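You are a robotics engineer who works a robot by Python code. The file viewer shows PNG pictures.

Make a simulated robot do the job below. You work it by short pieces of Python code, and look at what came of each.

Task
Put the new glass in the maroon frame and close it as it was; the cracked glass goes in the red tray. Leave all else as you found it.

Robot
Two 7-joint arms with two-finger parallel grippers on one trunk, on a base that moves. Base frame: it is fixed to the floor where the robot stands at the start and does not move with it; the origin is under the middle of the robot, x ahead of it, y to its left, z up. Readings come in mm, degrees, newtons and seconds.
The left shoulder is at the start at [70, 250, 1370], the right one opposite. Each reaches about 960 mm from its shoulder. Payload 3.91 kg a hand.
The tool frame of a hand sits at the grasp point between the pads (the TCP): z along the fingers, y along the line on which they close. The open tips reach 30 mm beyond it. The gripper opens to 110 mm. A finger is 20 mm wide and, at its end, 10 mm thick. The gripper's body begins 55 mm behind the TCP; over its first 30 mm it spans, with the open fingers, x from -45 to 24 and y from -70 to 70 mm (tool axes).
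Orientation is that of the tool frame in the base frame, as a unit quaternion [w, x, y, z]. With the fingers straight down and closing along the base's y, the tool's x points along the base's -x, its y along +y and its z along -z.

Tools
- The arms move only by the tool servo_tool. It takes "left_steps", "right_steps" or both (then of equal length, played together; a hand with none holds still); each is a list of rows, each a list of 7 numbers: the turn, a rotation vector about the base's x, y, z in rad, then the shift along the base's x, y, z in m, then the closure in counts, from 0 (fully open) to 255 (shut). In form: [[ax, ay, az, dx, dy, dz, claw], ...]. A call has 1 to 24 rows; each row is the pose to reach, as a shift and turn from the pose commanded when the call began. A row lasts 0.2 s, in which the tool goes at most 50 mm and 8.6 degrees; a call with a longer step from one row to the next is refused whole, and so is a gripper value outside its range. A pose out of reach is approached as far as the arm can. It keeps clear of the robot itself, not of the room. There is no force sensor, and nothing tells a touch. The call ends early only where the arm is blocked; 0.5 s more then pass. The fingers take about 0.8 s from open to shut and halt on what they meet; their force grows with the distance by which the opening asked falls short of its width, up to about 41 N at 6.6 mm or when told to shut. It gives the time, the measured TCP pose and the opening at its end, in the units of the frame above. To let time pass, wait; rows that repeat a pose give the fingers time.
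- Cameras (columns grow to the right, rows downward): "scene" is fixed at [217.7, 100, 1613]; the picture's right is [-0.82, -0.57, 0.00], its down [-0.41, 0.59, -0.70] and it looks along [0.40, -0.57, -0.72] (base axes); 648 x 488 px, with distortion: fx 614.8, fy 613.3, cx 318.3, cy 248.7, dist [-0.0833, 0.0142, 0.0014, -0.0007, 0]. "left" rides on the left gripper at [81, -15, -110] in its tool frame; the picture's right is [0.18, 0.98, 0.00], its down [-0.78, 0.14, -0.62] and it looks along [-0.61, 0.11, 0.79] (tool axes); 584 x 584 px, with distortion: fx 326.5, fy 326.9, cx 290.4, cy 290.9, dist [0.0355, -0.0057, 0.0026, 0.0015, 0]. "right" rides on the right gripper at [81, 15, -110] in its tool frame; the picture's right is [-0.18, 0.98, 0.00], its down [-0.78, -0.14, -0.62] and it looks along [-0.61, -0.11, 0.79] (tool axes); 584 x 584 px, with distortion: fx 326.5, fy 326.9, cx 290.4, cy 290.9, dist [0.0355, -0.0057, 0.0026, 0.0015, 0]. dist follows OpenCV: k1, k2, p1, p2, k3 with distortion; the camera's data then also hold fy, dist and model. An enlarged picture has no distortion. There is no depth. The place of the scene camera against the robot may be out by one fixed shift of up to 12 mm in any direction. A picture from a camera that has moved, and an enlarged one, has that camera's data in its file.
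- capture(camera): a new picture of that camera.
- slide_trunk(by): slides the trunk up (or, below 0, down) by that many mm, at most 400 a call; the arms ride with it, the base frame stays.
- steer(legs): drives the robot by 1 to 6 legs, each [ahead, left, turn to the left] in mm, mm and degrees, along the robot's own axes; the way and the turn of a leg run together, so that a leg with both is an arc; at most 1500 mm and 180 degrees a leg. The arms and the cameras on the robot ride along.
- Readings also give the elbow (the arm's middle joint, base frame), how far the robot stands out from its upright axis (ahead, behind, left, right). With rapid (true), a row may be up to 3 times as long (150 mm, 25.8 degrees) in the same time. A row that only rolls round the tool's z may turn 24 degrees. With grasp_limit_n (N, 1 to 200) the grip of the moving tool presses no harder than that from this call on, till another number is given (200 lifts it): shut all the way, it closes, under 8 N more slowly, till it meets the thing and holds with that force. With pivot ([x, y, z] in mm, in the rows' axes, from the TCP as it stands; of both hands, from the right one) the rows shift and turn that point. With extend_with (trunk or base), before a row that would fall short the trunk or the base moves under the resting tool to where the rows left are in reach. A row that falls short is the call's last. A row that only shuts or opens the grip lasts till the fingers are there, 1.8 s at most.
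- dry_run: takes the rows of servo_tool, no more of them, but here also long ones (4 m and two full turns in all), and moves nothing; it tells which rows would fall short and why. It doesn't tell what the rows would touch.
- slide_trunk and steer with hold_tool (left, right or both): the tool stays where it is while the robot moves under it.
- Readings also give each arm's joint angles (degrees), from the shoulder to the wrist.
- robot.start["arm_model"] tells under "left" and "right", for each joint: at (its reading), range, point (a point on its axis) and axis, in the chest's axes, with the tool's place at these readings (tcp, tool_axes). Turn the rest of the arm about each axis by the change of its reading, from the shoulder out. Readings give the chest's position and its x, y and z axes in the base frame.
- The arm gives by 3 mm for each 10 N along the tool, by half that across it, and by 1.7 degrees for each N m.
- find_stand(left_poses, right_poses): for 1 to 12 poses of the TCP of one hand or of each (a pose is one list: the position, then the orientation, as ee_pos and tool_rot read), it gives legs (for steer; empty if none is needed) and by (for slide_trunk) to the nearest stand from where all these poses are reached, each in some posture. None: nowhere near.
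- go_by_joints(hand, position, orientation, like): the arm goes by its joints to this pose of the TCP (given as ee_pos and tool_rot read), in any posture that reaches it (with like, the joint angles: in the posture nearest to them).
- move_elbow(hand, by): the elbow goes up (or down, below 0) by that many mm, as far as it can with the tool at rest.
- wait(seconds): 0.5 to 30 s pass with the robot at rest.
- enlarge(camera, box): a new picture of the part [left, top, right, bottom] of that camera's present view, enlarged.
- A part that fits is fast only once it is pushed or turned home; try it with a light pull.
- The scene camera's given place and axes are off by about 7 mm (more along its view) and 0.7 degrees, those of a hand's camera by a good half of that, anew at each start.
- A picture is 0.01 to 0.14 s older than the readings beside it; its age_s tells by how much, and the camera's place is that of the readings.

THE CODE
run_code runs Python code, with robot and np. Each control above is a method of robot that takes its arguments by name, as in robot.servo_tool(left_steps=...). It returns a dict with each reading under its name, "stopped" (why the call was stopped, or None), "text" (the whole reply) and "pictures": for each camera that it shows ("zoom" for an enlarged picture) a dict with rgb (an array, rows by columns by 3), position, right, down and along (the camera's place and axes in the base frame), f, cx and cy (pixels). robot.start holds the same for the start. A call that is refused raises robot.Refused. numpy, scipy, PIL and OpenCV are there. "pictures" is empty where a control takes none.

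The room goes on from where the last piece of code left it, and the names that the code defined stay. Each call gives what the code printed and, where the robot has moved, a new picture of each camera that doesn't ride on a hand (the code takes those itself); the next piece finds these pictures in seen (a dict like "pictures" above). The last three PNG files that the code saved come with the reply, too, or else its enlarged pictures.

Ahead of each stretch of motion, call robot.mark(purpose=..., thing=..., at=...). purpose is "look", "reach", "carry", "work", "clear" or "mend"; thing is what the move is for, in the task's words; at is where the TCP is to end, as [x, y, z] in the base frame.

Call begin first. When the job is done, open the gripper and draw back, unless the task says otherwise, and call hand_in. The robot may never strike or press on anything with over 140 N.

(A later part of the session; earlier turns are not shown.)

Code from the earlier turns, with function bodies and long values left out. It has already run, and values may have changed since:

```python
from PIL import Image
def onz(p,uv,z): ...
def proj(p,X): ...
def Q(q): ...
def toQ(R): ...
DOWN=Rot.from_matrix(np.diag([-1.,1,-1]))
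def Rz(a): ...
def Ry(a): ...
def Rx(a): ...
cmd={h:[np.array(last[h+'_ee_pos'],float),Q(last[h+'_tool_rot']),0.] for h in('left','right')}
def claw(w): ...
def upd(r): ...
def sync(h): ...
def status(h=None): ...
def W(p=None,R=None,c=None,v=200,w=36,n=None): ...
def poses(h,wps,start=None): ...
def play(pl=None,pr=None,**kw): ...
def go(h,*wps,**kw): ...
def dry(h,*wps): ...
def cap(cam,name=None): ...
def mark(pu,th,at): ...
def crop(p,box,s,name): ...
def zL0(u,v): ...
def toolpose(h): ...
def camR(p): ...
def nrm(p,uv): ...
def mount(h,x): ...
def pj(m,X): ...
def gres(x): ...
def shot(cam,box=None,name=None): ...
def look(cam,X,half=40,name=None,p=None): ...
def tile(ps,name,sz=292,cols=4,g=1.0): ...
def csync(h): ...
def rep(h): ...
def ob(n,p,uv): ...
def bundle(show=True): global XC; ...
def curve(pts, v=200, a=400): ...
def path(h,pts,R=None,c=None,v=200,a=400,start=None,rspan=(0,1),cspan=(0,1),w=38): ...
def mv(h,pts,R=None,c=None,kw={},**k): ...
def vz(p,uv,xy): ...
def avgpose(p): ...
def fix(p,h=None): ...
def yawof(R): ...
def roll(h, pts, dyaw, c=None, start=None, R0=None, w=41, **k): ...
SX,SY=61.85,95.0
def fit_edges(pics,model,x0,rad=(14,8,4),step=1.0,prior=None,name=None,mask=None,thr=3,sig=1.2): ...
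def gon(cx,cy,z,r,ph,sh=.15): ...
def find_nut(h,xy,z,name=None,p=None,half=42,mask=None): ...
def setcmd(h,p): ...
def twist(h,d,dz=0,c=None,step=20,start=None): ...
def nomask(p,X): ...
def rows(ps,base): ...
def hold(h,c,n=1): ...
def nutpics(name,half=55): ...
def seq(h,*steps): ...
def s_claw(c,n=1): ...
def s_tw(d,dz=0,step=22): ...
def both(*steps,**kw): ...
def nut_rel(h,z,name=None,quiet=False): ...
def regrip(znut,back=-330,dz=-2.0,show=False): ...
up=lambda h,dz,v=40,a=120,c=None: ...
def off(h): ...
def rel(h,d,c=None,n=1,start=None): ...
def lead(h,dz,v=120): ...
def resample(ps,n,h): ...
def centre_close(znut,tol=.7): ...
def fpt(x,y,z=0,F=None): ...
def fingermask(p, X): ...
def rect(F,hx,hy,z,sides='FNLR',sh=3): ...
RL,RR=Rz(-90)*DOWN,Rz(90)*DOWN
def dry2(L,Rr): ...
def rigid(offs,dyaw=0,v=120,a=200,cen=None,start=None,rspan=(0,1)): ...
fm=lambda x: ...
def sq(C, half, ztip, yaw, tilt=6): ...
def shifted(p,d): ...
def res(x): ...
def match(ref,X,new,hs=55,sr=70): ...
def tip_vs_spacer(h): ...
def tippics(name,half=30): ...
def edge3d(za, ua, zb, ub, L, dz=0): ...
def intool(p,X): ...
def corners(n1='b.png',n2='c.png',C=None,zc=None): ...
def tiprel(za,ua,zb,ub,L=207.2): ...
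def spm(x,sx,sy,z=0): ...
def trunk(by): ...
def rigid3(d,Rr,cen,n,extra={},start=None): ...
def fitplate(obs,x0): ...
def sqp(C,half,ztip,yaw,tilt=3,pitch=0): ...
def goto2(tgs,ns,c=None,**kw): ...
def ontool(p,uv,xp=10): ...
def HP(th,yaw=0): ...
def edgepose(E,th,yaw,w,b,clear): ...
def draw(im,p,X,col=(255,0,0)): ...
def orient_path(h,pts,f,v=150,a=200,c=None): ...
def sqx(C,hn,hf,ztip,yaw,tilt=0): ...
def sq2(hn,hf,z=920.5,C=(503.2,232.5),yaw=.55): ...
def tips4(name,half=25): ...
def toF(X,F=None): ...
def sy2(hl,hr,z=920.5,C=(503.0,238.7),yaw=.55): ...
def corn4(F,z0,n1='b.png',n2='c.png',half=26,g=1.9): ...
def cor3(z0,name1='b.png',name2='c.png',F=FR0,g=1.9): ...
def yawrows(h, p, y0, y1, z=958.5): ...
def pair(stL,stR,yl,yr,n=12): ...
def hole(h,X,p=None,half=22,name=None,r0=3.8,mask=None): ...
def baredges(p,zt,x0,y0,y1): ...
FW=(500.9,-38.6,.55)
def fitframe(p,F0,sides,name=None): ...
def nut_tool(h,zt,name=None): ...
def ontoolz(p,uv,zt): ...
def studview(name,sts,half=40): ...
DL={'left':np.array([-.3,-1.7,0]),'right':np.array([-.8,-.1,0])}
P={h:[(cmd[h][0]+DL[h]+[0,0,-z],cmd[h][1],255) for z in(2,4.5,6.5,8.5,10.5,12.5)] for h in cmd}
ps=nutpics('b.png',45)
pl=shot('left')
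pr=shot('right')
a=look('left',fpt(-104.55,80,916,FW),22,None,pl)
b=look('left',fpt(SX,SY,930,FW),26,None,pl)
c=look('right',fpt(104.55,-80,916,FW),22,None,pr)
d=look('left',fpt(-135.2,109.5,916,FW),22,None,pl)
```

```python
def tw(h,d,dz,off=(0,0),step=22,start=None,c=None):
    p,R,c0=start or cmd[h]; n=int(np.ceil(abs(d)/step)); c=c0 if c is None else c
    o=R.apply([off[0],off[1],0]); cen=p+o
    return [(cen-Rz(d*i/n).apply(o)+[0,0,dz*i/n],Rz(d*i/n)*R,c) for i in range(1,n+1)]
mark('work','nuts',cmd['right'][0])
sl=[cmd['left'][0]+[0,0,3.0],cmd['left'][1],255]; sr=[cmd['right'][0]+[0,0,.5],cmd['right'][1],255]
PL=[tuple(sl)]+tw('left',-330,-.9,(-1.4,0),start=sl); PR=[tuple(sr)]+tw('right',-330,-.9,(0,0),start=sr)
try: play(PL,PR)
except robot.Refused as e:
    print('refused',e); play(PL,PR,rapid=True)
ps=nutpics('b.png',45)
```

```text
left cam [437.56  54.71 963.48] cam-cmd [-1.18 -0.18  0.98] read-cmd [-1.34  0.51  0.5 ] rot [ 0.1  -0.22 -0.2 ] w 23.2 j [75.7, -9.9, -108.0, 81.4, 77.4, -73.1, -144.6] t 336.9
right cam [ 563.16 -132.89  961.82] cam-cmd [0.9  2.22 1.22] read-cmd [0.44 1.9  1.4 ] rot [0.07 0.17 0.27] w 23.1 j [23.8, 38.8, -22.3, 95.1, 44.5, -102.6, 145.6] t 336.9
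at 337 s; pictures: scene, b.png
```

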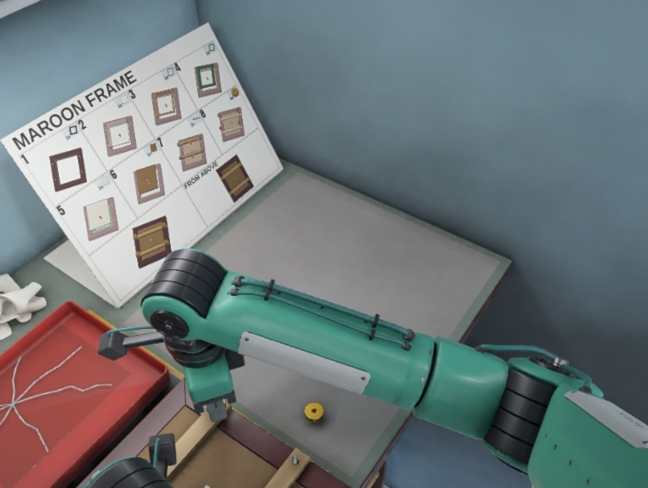

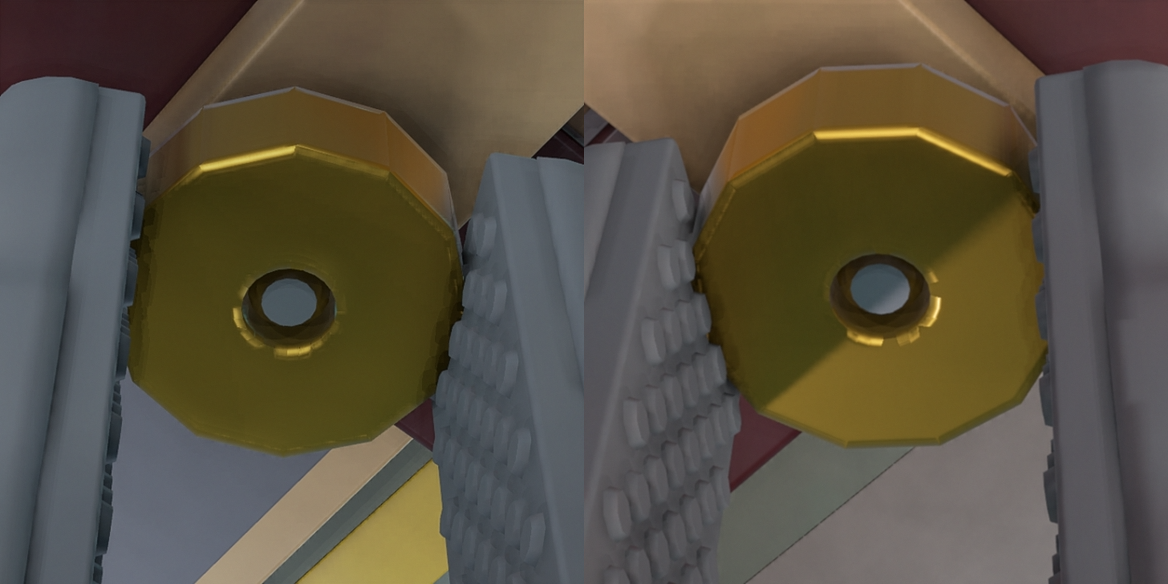

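```python
for z,tip in((ps[0],(289,302)),(ps[1],(296,289))): print(onz(z,tip,939.4),onz(z,tip,939.4)-z['cp'])
def rewind(d,tg,w=36):
    P={}
    for h in cmd:
        p,R,c=cmd[h]; n=int(np.ceil(abs(d)/22)); q=np.array(tg[h],float) if h in tg else p
        P[h]=[(p,R,claw(w))]+[(q,R,claw(w))]*(1 if np.linalg.norm(q-p)>.05 else 0)
    n0=max(map(len,P.values()))
    for h in cmd:
        P[h]+=[P[h][-1]]*(n0-len(P[h])); P[h]+=twist(h,d,0,step=22,start=P[h][-1])
    play(P['left'],P['right'])
def cclose(zn,tol=.7):
    P={}
    for h in cmd:
        x,p=nut_rel(h,zn[h]); d=np.r_[x[:2]-p['cp'][:2],0]
        if np.linalg.norm(d)>4: raise RuntimeError('nut far off')
        if np.linalg.norm(d)<tol: d*=0
        P[h]=[(cmd[h][0]+d,cmd[h][1],claw(30)),(cmd[h][0]+d,cmd[h][1],255)]
    return P
mark('work','nuts',cmd['right'][0])
SLt=onz(ps[0],(289,302),939.4); SRt=onz(ps[1],(296,289),939.4)
rewind(330,{'left':[SLt[0]+.9,SLt[1]+.1,960.3],'right':[SRt[0]-.6,SRt[1]-2.3,960.8]})
P=cclose({'left':940.1,'right':940.4})
for h in cmd: P[h]+=tw(h,-330,-.9,start=P[h][-1])
play(P['left'],P['right'])
ps=nutpics('b.png',45)
```

```text
[436.89  56.32 939.4 ] [ -0.66   1.61 -24.08]
[ 563.15 -132.96  939.4 ] [ -0.02  -0.08 -22.42]
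left nut [437.39  55.81] r 12.67 ph 8.0 e 0.57 rel [ 0.64 -0.57] tool [ 0.7  -0.52 19.84]
right nut [ 562.75 -133.57] r 12.29 ph 2.7 e 0.23 rel [-1.16  0.61] tool [-0.72 -0.96 20.07]
left cam [437.26  55.73 958.62] cam-cmd [-1.17 -0.11 -0.78] read-cmd [-0.93  0.26 -1.2 ] rot [ 0.33 -0.16 -0.33] w 22.9 j [75.5, -9.9, -108.4, 81.5, 77.3, -72.9, -144.6] t 345.3
right cam [ 561.15 -133.2   959.26] cam-cmd [-0.23  1.45 -0.64] read-cmd [-0.78  1.85 -1.4 ] rot [-0.07  0.06 -0.03] w 24.5 j [24.1, 40.1, -24.0, 95.1, 45.6, -101.3, 146.9] t 345.3
at 345 s; pictures: scene, b.png
```

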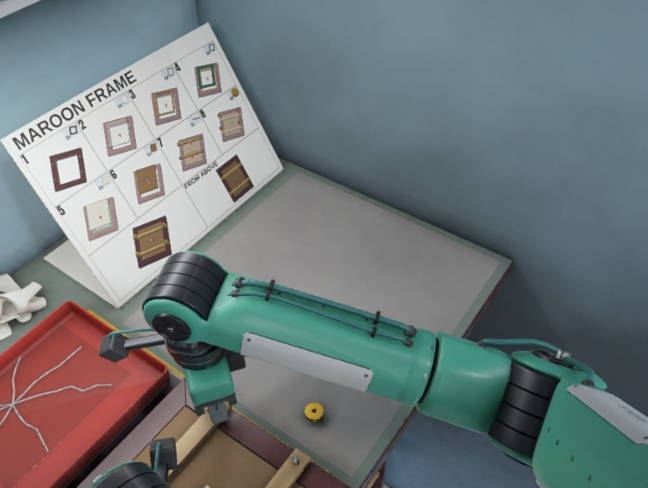

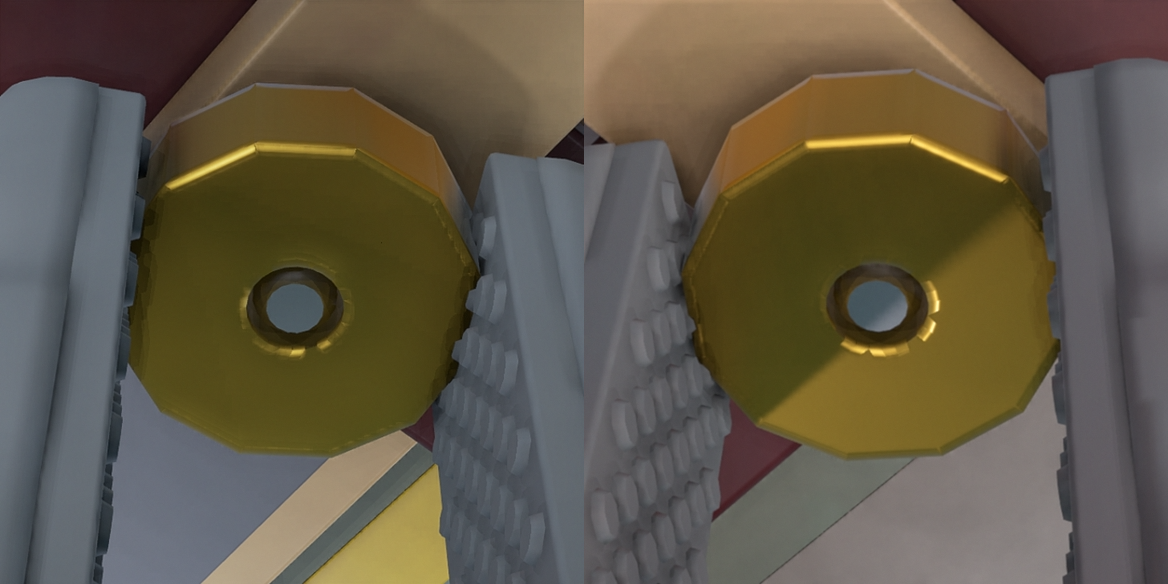

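```python
mark('work','nuts',cmd['right'][0])
rewind(330,{})
P=cclose({'left':939.3,'right':939.2},1.0)
for h in cmd: P[h]+=tw(h,-330,-.9,start=P[h][-1])
play(P['left'],P['right'])
ps=nutpics('b.png',45)
```

```text
left nut [437.47  56.09] r 12.65 ph 22.3 e 0.41 rel [ 0.59 -0.63] tool [ 0.72 -0.45 19.74]
right nut [ 562.09 -132.95] r 12.28 ph 3.7 e 0.26 rel [-0.09  0.76] tool [ 0.2  -0.64 19.5 ]
left cam [436.95  56.68 958.98] cam-cmd [-1.48  0.84  0.48] read-cmd [-1.73  1.56  0.9 ] rot [ 0.6  -0.1  -0.64] w 24.3 j [75.6, -10.1, -108.9, 81.2, 77.5, -72.6, -144.9] t 353.7
right cam [ 562.49 -132.54  958.86] cam-cmd [ 1.1   2.11 -0.14] read-cmd [ 1.52  1.95 -1.1 ] rot [ 0.14  0.17 -0.13] w 24.6 j [24.2, 40.3, -24.5, 94.8, 46.0, -100.7, 147.2] t 353.7
at 354 s; pictures: scene, b.png
```

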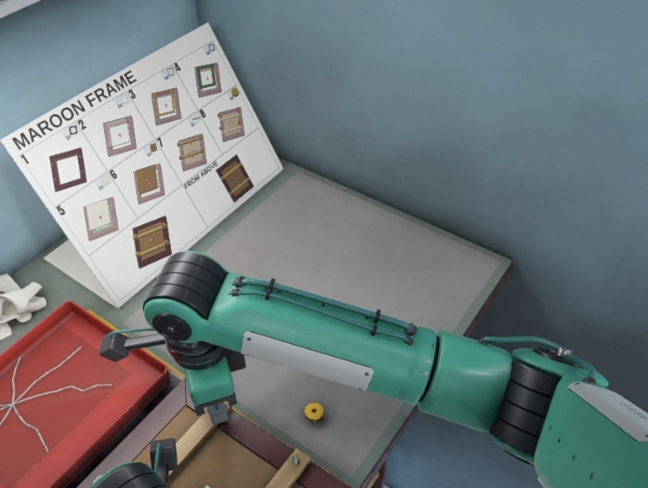

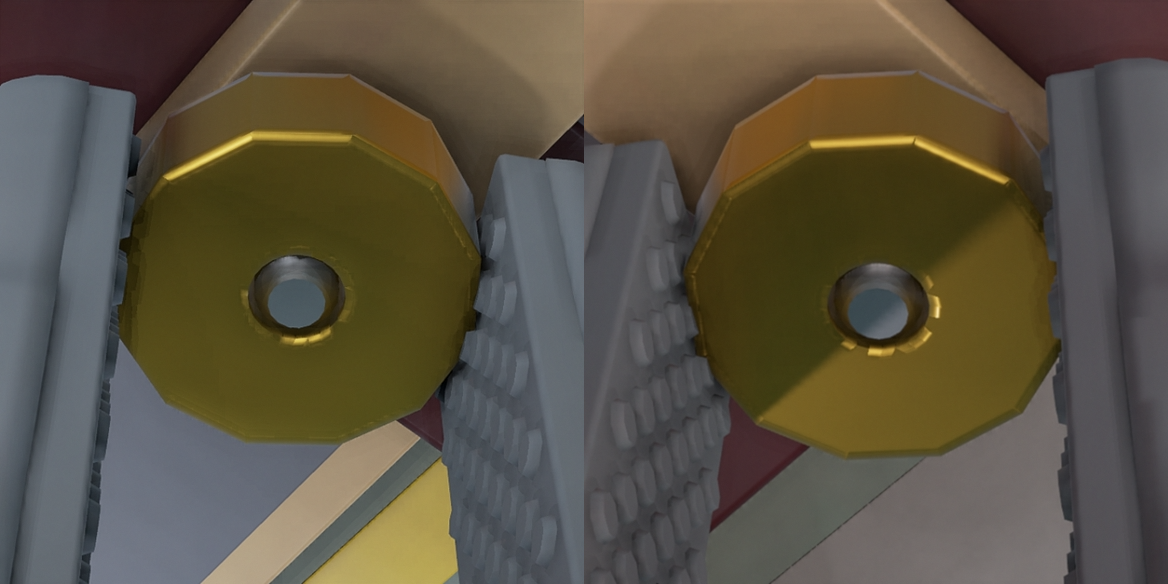

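```python
mark('work','nuts',cmd['right'][0])
rewind(330,{})
P=cclose({'left':938.4,'right':938.3},1.0)
for h in cmd: P[h]+=tw(h,-330,-.9,start=P[h][-1])
play(P['left'],P['right'])
ps=nutpics('b.png',45)
```

```text
left nut [437.3   57.01] r 12.75 ph 23.9 e 0.47 rel [0.2  0.27] tool [-0.16 -0.17 19.68]
right nut [ 562.84 -133.27] r 12.28 ph 2.8 e 0.26 rel [-0.12 -0.42] tool [-0.33  0.41 19.7 ]
left cam [438.01  56.17 957.3 ] cam-cmd [-0.42  0.32 -0.3 ] read-cmd [-0.53  1.26 -0.1 ] rot [ 0.43 -0.19 -0.16] w 24.5 j [75.6, -10.0, -109.0, 81.2, 77.4, -72.3, -144.4] t 362.6
right cam [ 561.28 -133.21  956.66] cam-cmd [-0.1   1.44 -1.44] read-cmd [-0.68  2.05 -1.  ] rot [0.35 0.03 0.02] w 23.2 j [24.2, 40.8, -25.0, 95.1, 46.5, -100.1, 147.4] t 362.6
at 363 s; pictures: scene, b.png
```

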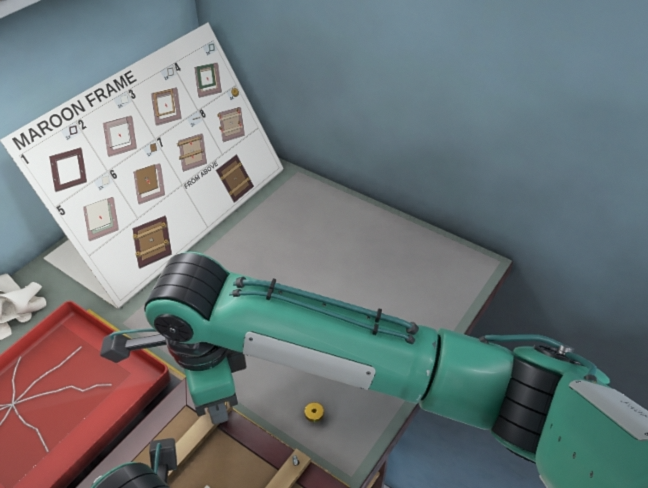

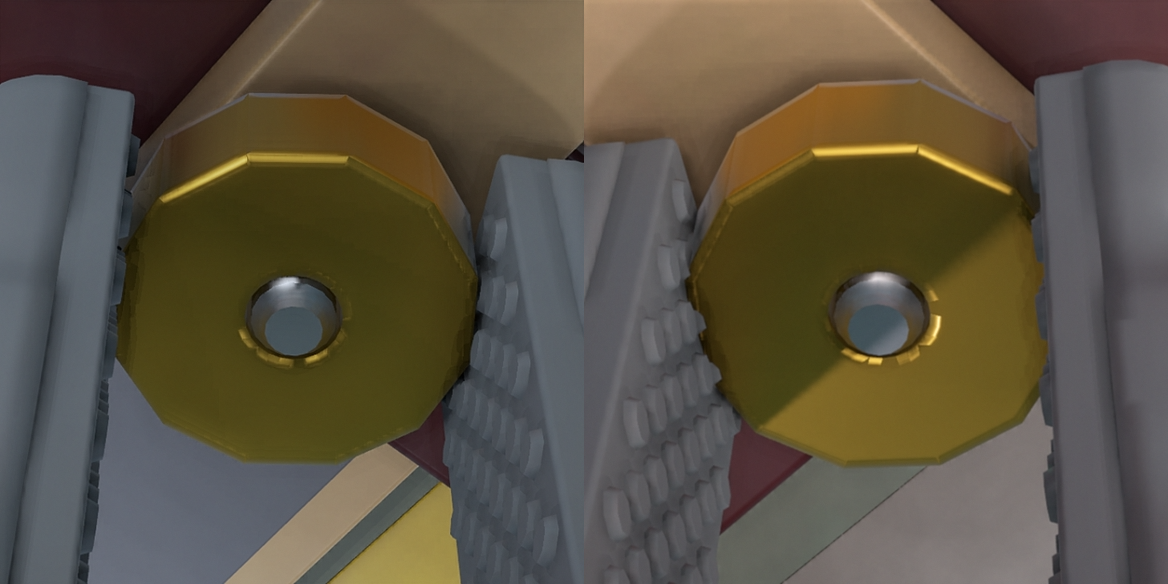

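```python
def phase(h,z,name=None):
    p=shot(h); zp=look(h,(*p['cp'][:2],z),48,None,p)
    m=lambda pp,X: np.abs(intool(pp,X)[:,1])<9.5
    best=None
    for ph in(0,7,15,22):
        r=fit_edges([zp],lambda x:gon(x[0],x[1],z,x[2],x[3]),[*p['cp'][:2],13.0,ph],rad=(14,8,5),step=.4,mask=m)
        if best is None or r[1]<best[1]: best=r
    x=best[0]; yaw=(p['cR']*DOWN.inv()).as_rotvec(degrees=True)[2]; err=(p['cR']*cmd[h][1].inv()).as_rotvec(degrees=True)[2]
    print(h,'c',x[:2].round(1),'r %.2f e %.2f'%(x[2],best[1]),'world ph %.1f in hand %.1f yaw %.1f lag %.2f w %.1f'%(x[3]%30,(x[3]-yaw)%30,yaw,err,p['w']))
    return x[3],yaw,zp
mark('work','nuts',cmd['right'][0])
rewind(330,{})
P=cclose({'left':937.5,'right':937.4},1.0)
play(P['left'],P['right'])
a=[phase(h,937.4) for h in cmd]
play(tw('left',-66,-.2),tw('right',-66,-.2))
b=[phase(h,937.3) for h in cmd]
tile([x[2] for x in a+b],'b.png',584,2,1.2)
```

```text
left nut [438.15  56.8 ] r 12.70 ph 24.0 e 0.54 rel [1.54 0.86] tool [-0.74 -1.55 19.48]
right nut [ 563.01 -132.87] r 12.20 ph 2.6 e 0.26 rel [-0.04 -2.05] tool [-0.87  1.85 18.69]
left c [439.1  57.6] r 12.83 e 0.22 world ph 23.8 in hand 23.9 yaw 89.9 lag -0.11 w 22.9
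right c [ 562.  -133.1] r 12.42 e 0.28 world ph 2.7 in hand 7.8 yaw -155.1 lag -0.07 w 24.8
left c [439.2  57. ] r 12.26 e 0.17 world ph 17.5 in hand 23.8 yaw 23.7 lag -0.25 w 22.9
right c [ 561.6 -133.2] r 12.53 e 0.31 world ph 26.7 in hand 8.0 yaw 138.8 lag -0.24 w 24.8
at 369 s; pictures: scene, b.png
```

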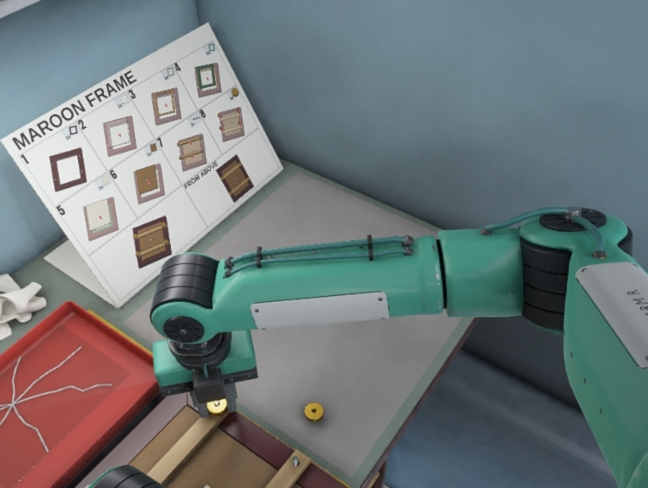

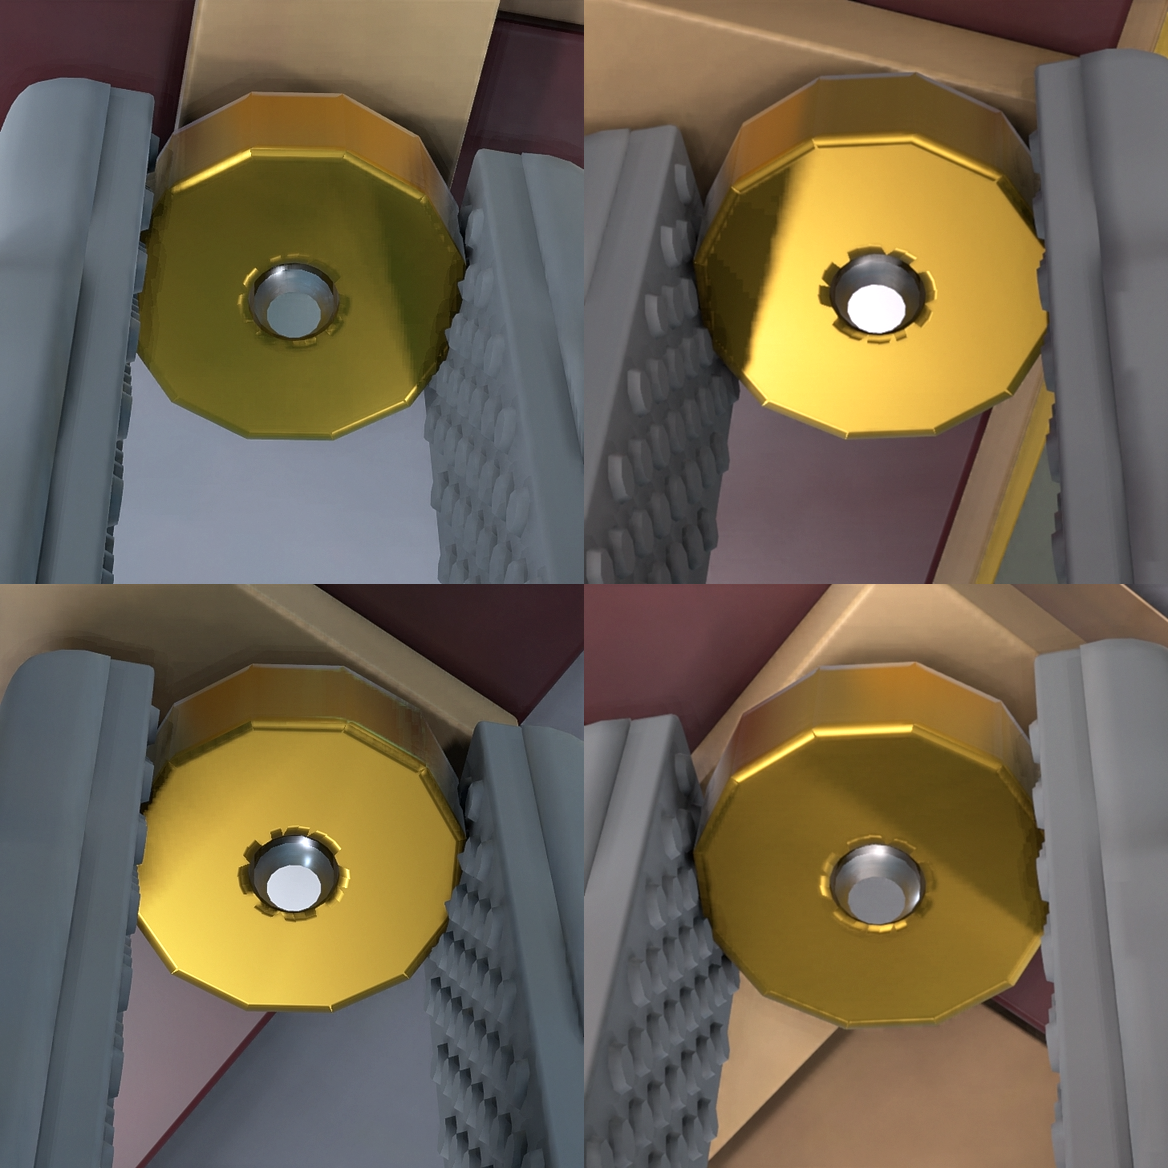

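```python
def tighten(ref,maxn=8,step=18,z=937.2):
    act={h:True for h in ref}; tot={h:0 for h in ref}; pics={}
    for k in range(maxn):
        P={h:(tw(h,-step,-step/360.) if act.get(h) else None) for h in cmd}
        play(P['left'],P['right'])
        for h in ref:
            if not act[h]: continue
            tot[h]+=step
            ph,yaw,zp=phase(h,z); pics[h]=zp
            slip=((ph-yaw)-ref[h]+6)%30-6; lag=(zp['cR']*cmd[h][1].inv()).as_rotvec(degrees=True)[2]
            print('   ',h,'turned',tot[h],'slip %.1f lag %.2f'%(slip,lag))
            if slip>3 or lag>1.0: act[h]=False
        if not any(act.values()): break
    return pics,act
ref={'left':23.8,'right':8.0}
pics,act=tighten(ref,6)
tile([pics['left'],pics['right']],'b.png',584,2,1.2); print(act)
```

```text
left c [439.3  56.7] r 12.27 e 0.08 world ph 29.6 in hand 23.6 yaw 6.0 lag -0.05 w 22.9
    left turned 18 slip -0.2 lag -0.05
right c [ 561.9 -132.8] r 12.75 e 0.45 world ph 9.2 in hand 8.2 yaw 120.9 lag -0.06 w 24.8
    right turned 18 slip 0.2 lag -0.06
left c [439.7  57.5] r 12.29 e 0.09 world ph 11.5 in hand 23.6 yaw -12.1 lag -0.11 w 22.9
    left turned 36 slip -0.2 lag -0.11
right c [ 561.3 -133.2] r 12.75 e 0.39 world ph 20.7 in hand 8.0 yaw 102.7 lag -0.30 w 24.8
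    right turned 36 slip 0.0 lag -0.30
left c [439.4  57.8] r 12.28 e 0.16 world ph 23.2 in hand 23.4 yaw -30.2 lag -0.17 w 22.9
    left turned 54 slip -0.4 lag -0.17
right c [ 561.5 -134.2] r 12.37 e 0.50 world ph 4.3 in hand 9.3 yaw 85.0 lag -0.01 w 24.4
    right turned 54 slip 1.3 lag -0.01
left c [440.5  56.1] r 12.47 e 0.16 world ph 5.5 in hand 23.4 yaw -47.9 lag 0.09 w 22.9
    left turned 72 slip -0.4 lag 0.09
right c [ 562.3 -134.3] r 12.26 e 0.09 world ph 28.9 in hand 22.0 yaw 66.9 lag -0.11 w 22.8
    right turned 72 slip 14.0 lag -0.11
left c [440.6  56.7] r 13.07 e 0.34 world ph 18.7 in hand 24.0 yaw -65.3 lag 0.72 w 22.9
    left turned 90 slip 0.2 lag 0.72
left c [440.3  56.3] r 12.75 e 0.30 world ph 9.4 in hand 2.7 yaw -83.3 lag 0.72 w 24.1
    left turned 108 slip 8.9 lag 0.72
{'left': False, 'right': False}
at 372 s; pictures: scene, b.png
```

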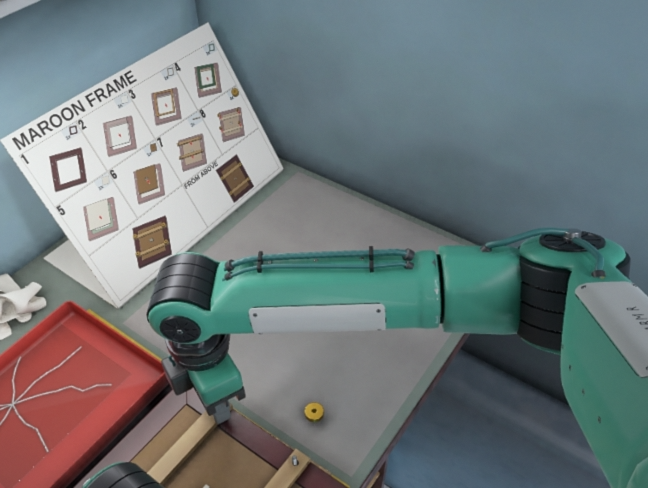

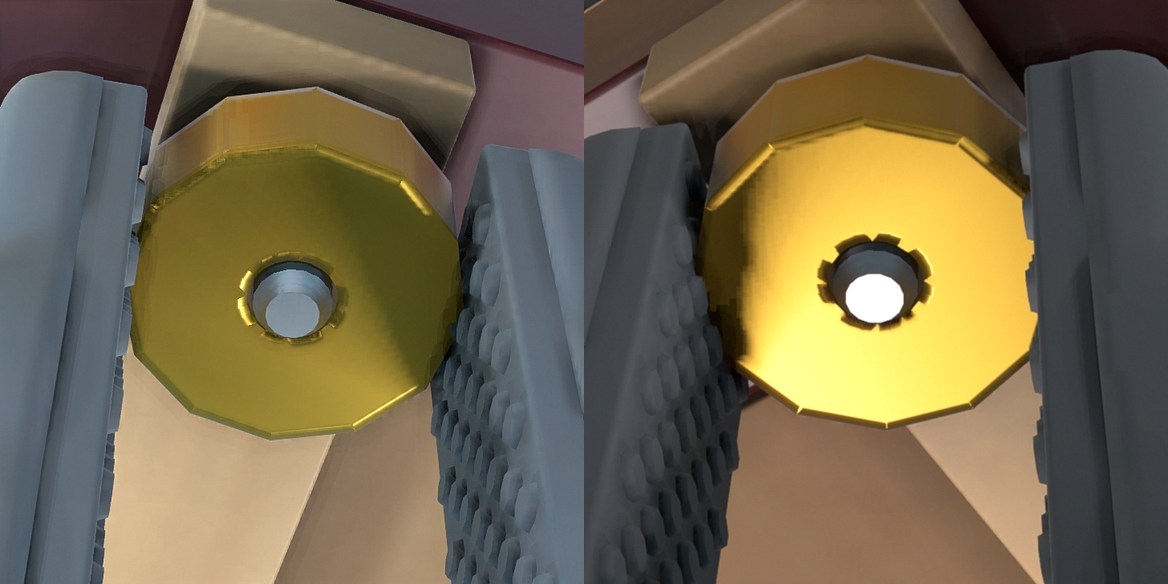

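```python
mark('work','nuts',cmd['right'][0])
for k in range(2):
    play(tw('left',-12,0),tw('right',-12,0))
    b=[phase(h,937.1) for h in cmd]
tile([x[2] for x in b],'b.png',584,2,1.2)
pl=shot('left'); pr=shot('right')
Image.fromarray(np.clip(np.hstack([pl['rgb'],pr['rgb']])*1.15,0,255).astype('uint8')).save('a.png')
```

```text
left c [439.7  57. ] r 12.73 e 0.23 world ph 9.1 in hand 14.8 yaw -95.7 lag 0.29 w 25.0
right c [ 562.9 -134.5] r 12.35 e 0.25 world ph 17.9 in hand 22.6 yaw 55.3 lag 0.30 w 23.1
left c [440.4  57. ] r 12.74 e 0.43 world ph 9.4 in hand 27.7 yaw -108.3 lag -0.33 w 24.3
right c [ 562.1 -134.5] r 12.28 e 0.25 world ph 7.4 in hand 23.8 yaw 43.6 lag 0.65 w 23.2
at 374 s; pictures: scene, b.png, a.png
```

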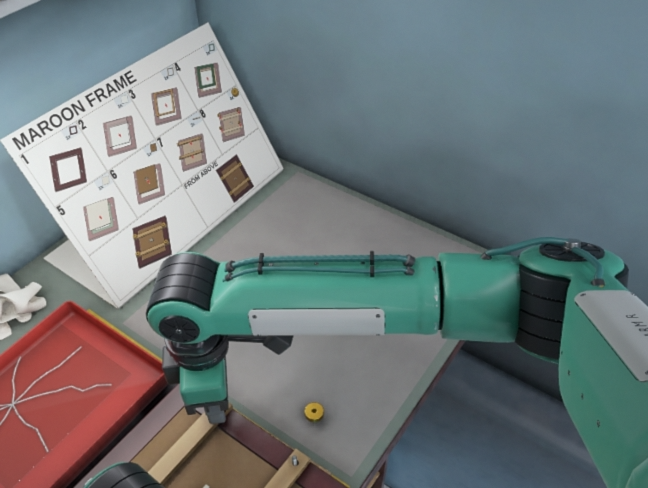

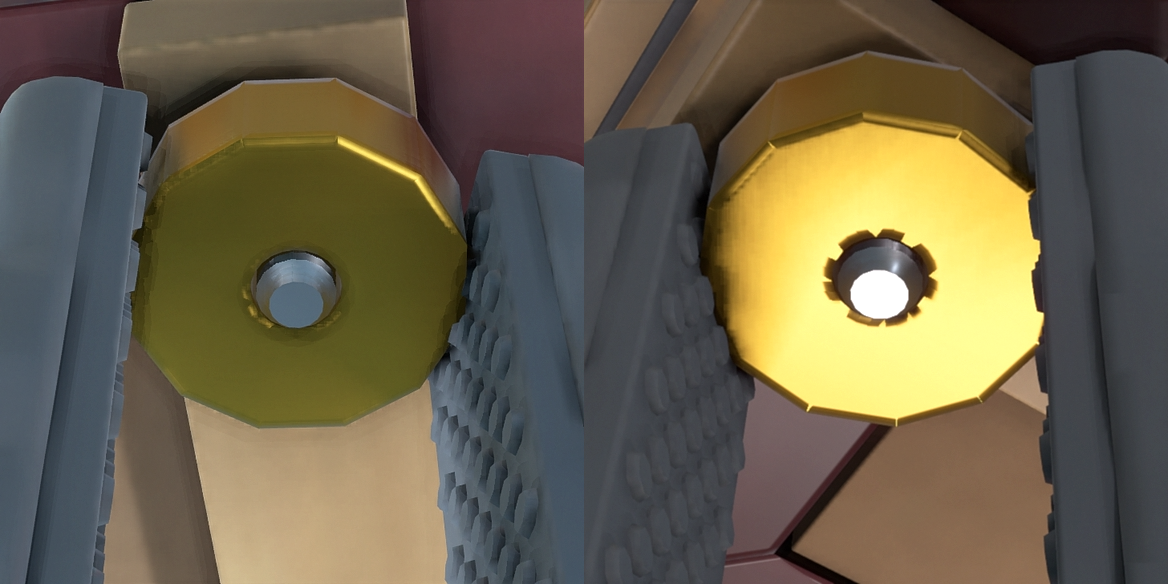

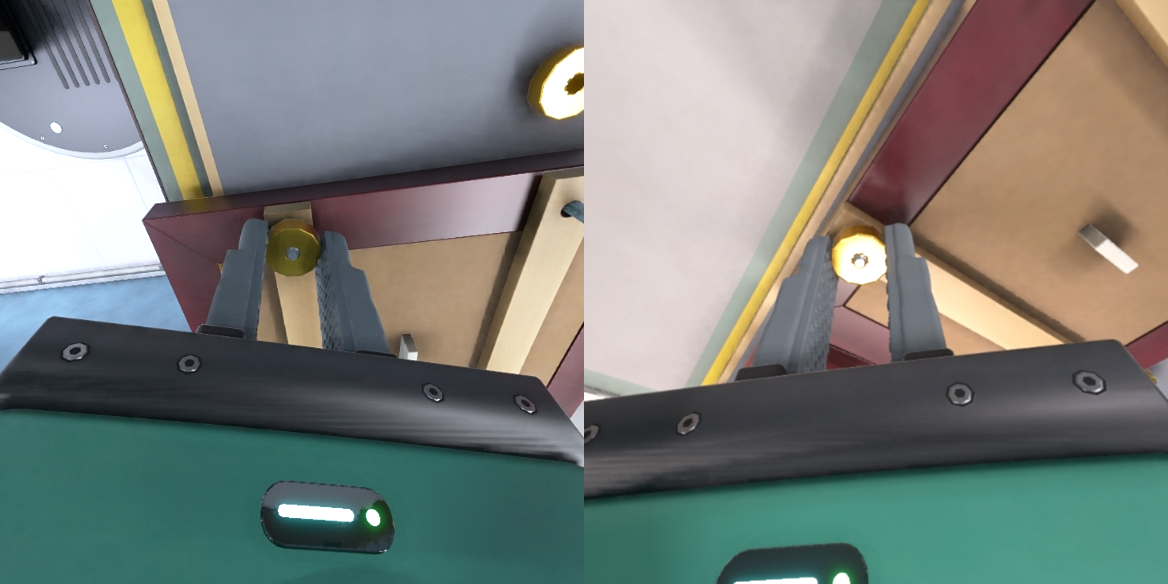

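```python
def finish(h,last,maxn=6,step=12,z=937.1):
    for k in range(maxn):
        P={hh:(tw(hh,-step,0) if hh==h else None) for hh in cmd}; play(P['left'],P['right'])
        ph,yaw,zp=phase(h,z); d=(last-ph+5)%30-5; last=ph; print('    nut turned %.1f'%d)
        if d<2.5: break
    return zp
mark('work','nuts',cmd['right'][0])
zp=finish('right',7.4)
tile([zp],'b.png',584,1,1.0)
```

```text
right c [ 561.4 -134.7] r 12.36 e 0.20 world ph 27.4 in hand 25.3 yaw 32.1 lag 1.08 w 23.5
    nut turned 10.0
right c [ 560.8 -134.3] r 12.26 e 0.17 world ph 23.2 in hand 3.6 yaw 19.6 lag 0.60 w 24.3
    nut turned 4.2
right c [ 560.2 -134.3] r 12.28 e 0.08 world ph 22.7 in hand 15.5 yaw 7.2 lag 0.22 w 24.7
    nut turned 0.5
at 376 s; pictures: scene, b.png
```

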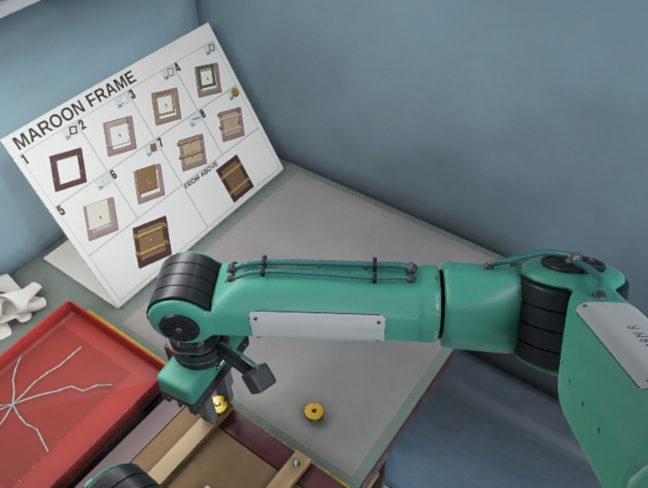

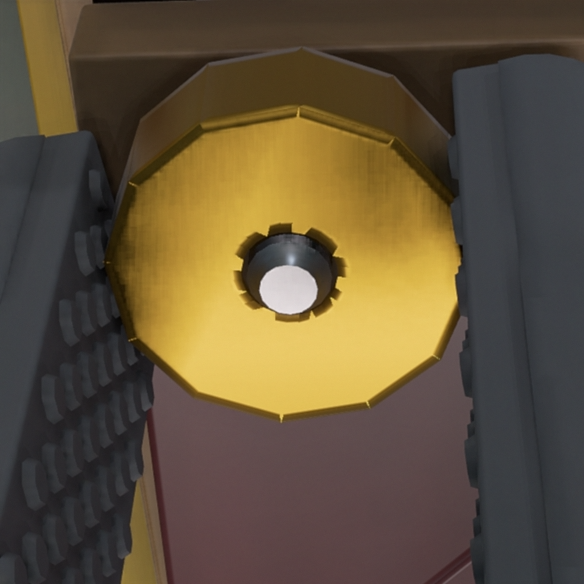

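```python
mark('work','nuts',cmd['right'][0]+[0,0,4])
p0=nutpics('a.png',45)
play(rel('left',[0,0,4],n=2),rel('right',[0,0,4],n=2))
p1=nutpics('b.png',45)
play(rel('left',[0,0,-4],n=2),rel('right',[0,0,-4],n=2))
tile(p0+p1,'a.png',400,2,1.2)
pl=shot('left'); pr=shot('right')
xn,_=find_nut('left',(561.3,99.5),906,'b.png',pl) if False else (None,None)
```

```text
left cam [439.46  56.31 957.07] cam-cmd [-0.51 -0.39 -0.03] read-cmd [-1.37  0.6  -0.2 ] rot [-0.49  0.4  -0.58] w 24.3 j [67.3, -7.4, -99.4, 81.3, 68.6, -80.4, -16.2] t 376.2
right cam [ 561.93 -134.14  956.63] cam-cmd [ 0.58  2.56 -1.07] read-cmd [ 0.06  3.01 -1.2 ] rot [0.07 0.32 0.22] w 24.7 j [36.2, 52.0, -47.5, 94.9, 59.9, -88.5, 24.1] t 376.2
left cam [439.81  56.56 959.84] cam-cmd [-0.16 -0.14 -1.26] read-cmd [-1.47  0.1  -2.  ] rot [-0.43  0.56 -0.34] w 24.3 j [67.4, -7.5, -99.1, 81.5, 68.7, -80.7, -16.0] t 377.0
right cam [ 561.39 -135.24  959.77] cam-cmd [ 0.05  1.47 -1.93] read-cmd [-0.44  1.71 -2.1 ] rot [-0.05  0.33 -0.05] w 24.7 j [36.4, 52.1, -47.4, 95.2, 60.0, -89.0, 24.4] t 377.0
at 378 s; pictures: scene, b.png, a.png
```

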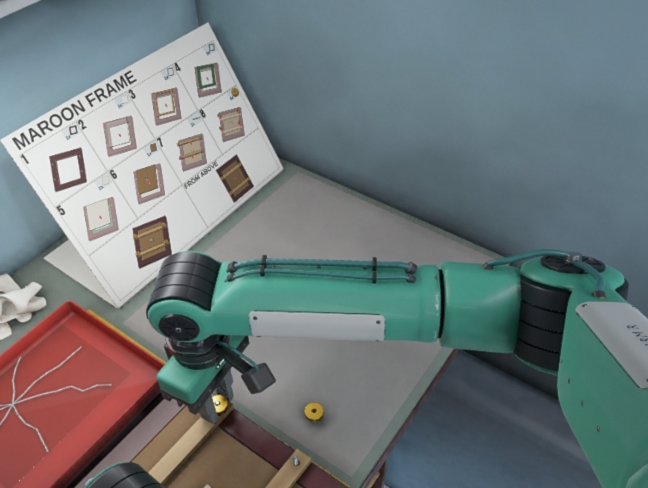

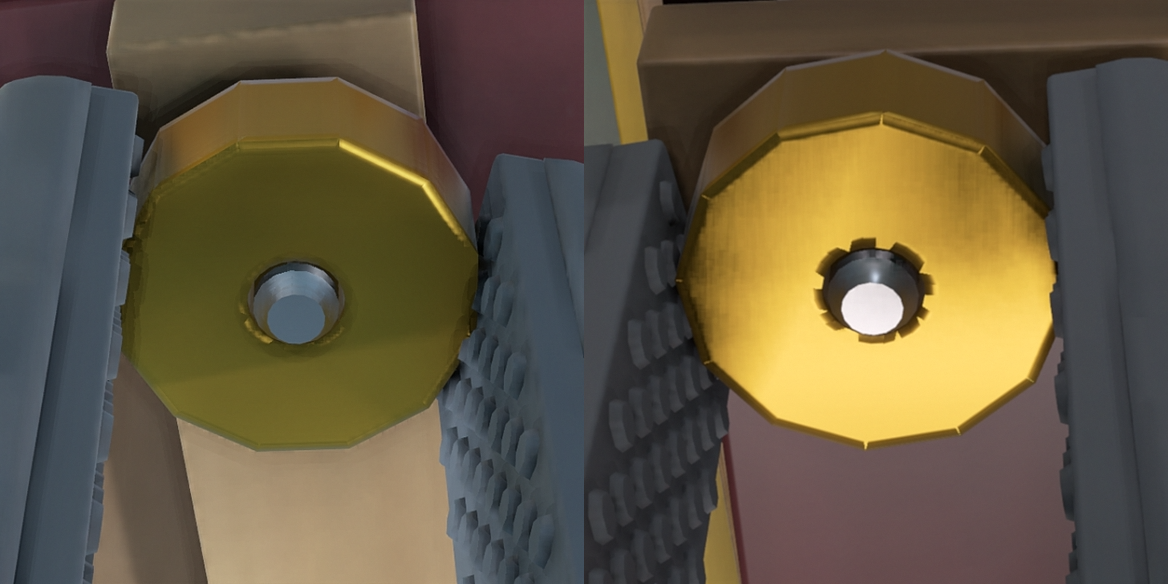

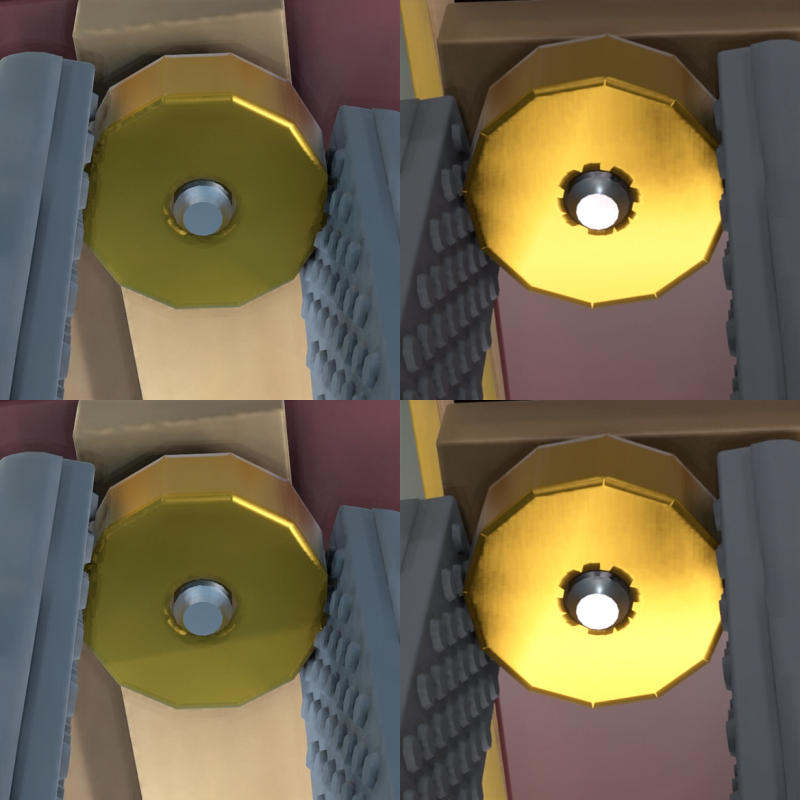

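```python
mark('clear','nuts',cmd['right'][0]+[0,0,25])
both(s_claw(claw(40)))
gL=np.array([561.3,99.0,926.6])-[-.2,-.4,.2]; gR=np.array([471.4,-215.6,915.2])-[.8,1.9,-.7]
mark('reach','nuts',gR)
PL=path('left',[cmd['left'][0]+[0,0,28],gL+[0,0,58],gL],RL,claw(40),v=120,a=200,rspan=(.2,.8))
PR=path('right',[cmd['right'][0]+[0,0,28],gR+[0,0,68],gR],RR,claw(40),v=120,a=200,rspan=(.15,.9),w=41)
n=max(len(PL),len(PR)); PL=resample(PL,n,'left'); PR=resample(PR,n,'right')
for a,b in zip(PL,PR): print(a[0].round(0),b[0].round(0))
```

```text
[440.  57. 960.] [ 561. -137.  960.]
[440.  57. 968.] [ 561. -137.  968.]
[446.  59. 977.] [ 557. -140.  979.]
[460.  64. 983.] [ 545. -152.  984.]
[477.  70. 985.] [ 531. -164.  985.]
[495.  76. 985.] [ 517. -176.  985.]
[513.  82. 985.] [ 503. -189.  985.]
[531.  89. 984.] [ 489. -201.  982.]
[547.  94. 978.] [ 477. -212.  974.]
[557.  98. 965.] [ 471. -217.  957.]
[561.  99. 950.] [ 471. -218.  940.]
[562.  99. 937.] [ 471. -218.  926.]
[562.  99. 929.] [ 471. -218.  919.]
[562.  99. 926.] [ 471. -218.  916.]
at 379 s; pictures: scene
```

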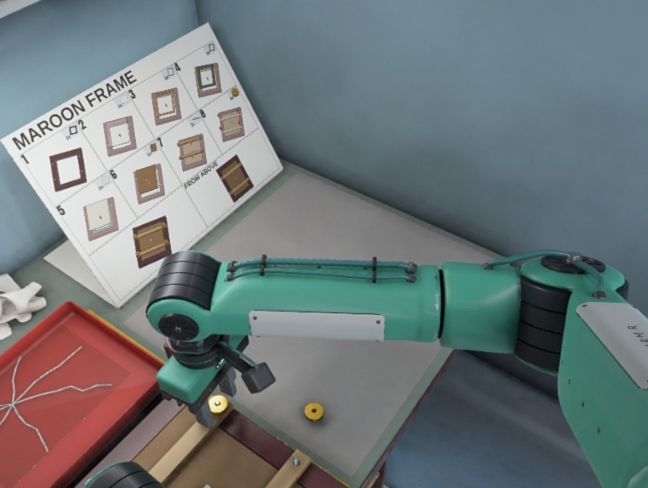

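```python
play(PL,PR)
pl=rep('left'); pr=rep('right')
xl,_=nut_rel('left',906,'a.png'); xr,_=nut_rel('right',894,'b.png')
Image.fromarray(np.clip(np.hstack([pl['rgb'],pr['rgb']])*1.15,0,255).astype('uint8')).save('c.png')
```

```text
left cam [561.04  99.92 926.49] cam-cmd [-0.46  0.52  0.09] read-cmd [-0.7  1.9 -0.1] rot [ 0.    0.59 -0.29] w 39.9 j [65.9, -5.5, -95.2, 63.2, 69.8, -77.2, -18.2] t 382.4
right cam [ 471.65 -215.01  915.54] cam-cmd [ 1.05  2.49 -0.36] read-cmd [0.6 2.3 0.7] rot [ 0.19  0.09 -0.04] w 39.8 j [27.6, 68.5, -53.5, 101.0, 65.4, -71.4, -60.4] t 382.4
left nut [559.91 100.58] r 12.30 ph 21.7 e 0.24 rel [-1.13  0.66] tool [ 0.65 -0.93 20.5 ]
right nut [ 470.81 -216.21] r 12.66 ph 8.5 e 0.96 rel [-0.85 -1.19] tool [ 1.26  0.81 21.54]
at 382 s; pictures: scene, a.png, b.png, c.png
```

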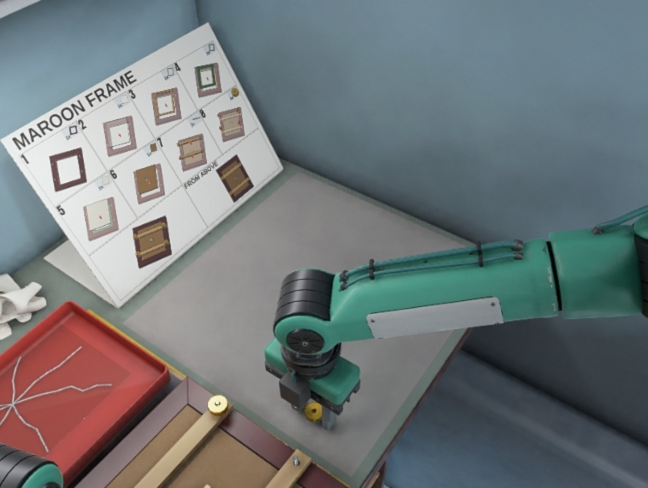

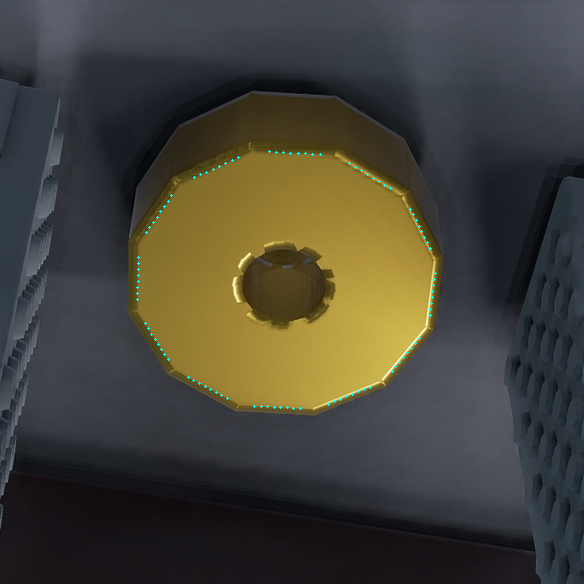

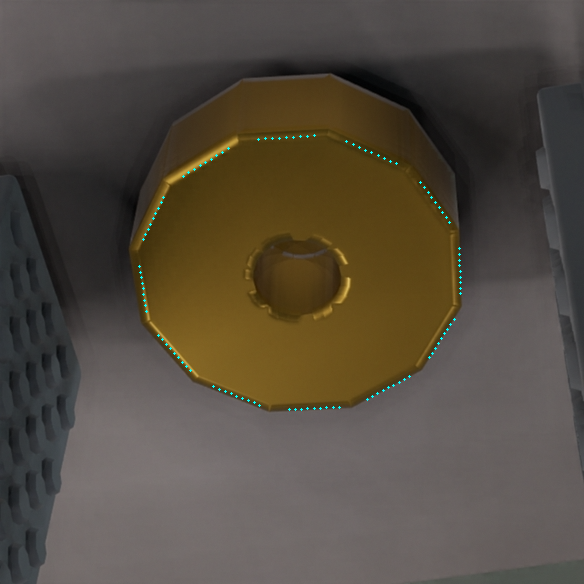

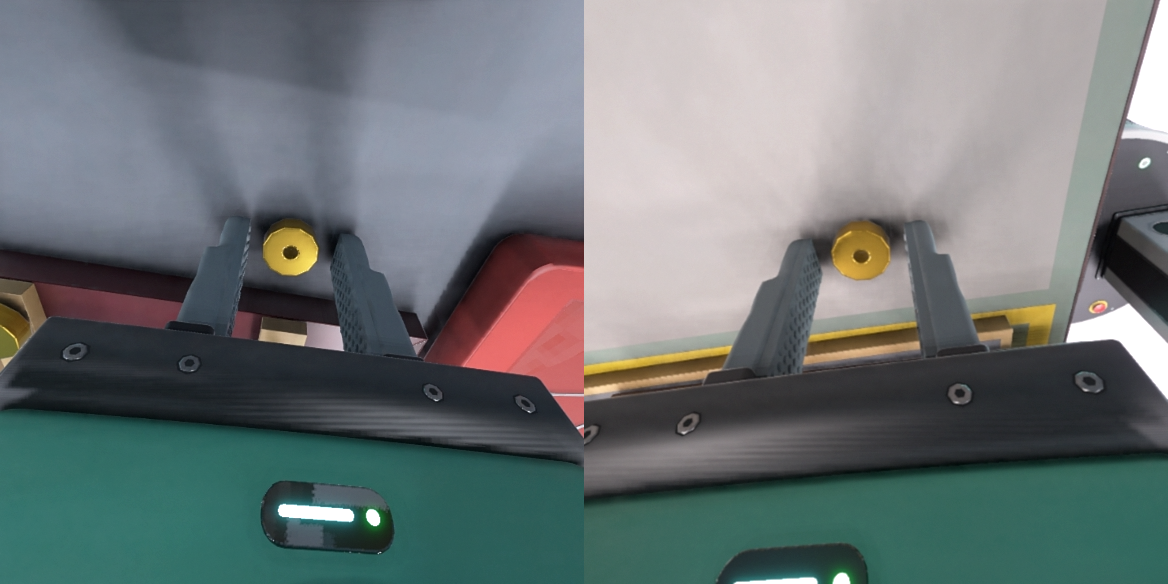

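```python
zL=look('left',(*pl['cp'][:2],906),52,None,pl); zR=look('right',(*pr['cp'][:2],894),52,None,pr)
from scipy.optimize import brentq
def nut3d(z,top,bot,A=25.1):
    f=lambda zt:[np.mean([ontoolz(z,u,zt) for u in e],0) for e in(top,bot)]
    zt=brentq(lambda zt:np.linalg.norm(np.subtract(*f(zt)))-A,5,45); return np.mean(f(zt),0)
NL_=nut3d(zL,((252,143),(338,151)),((237,408),(316,414))); NR_=nut3d(zR,((238,134),(330,129)),((270,411),(351,406)))
print(NL_,NR_)
tile([zL,zR],'a.png',584,2,1.3)
```

```text
[-0.51 -0.7  22.49] [ 0.97  0.51 22.41]
at 382 s; pictures: a.png
```

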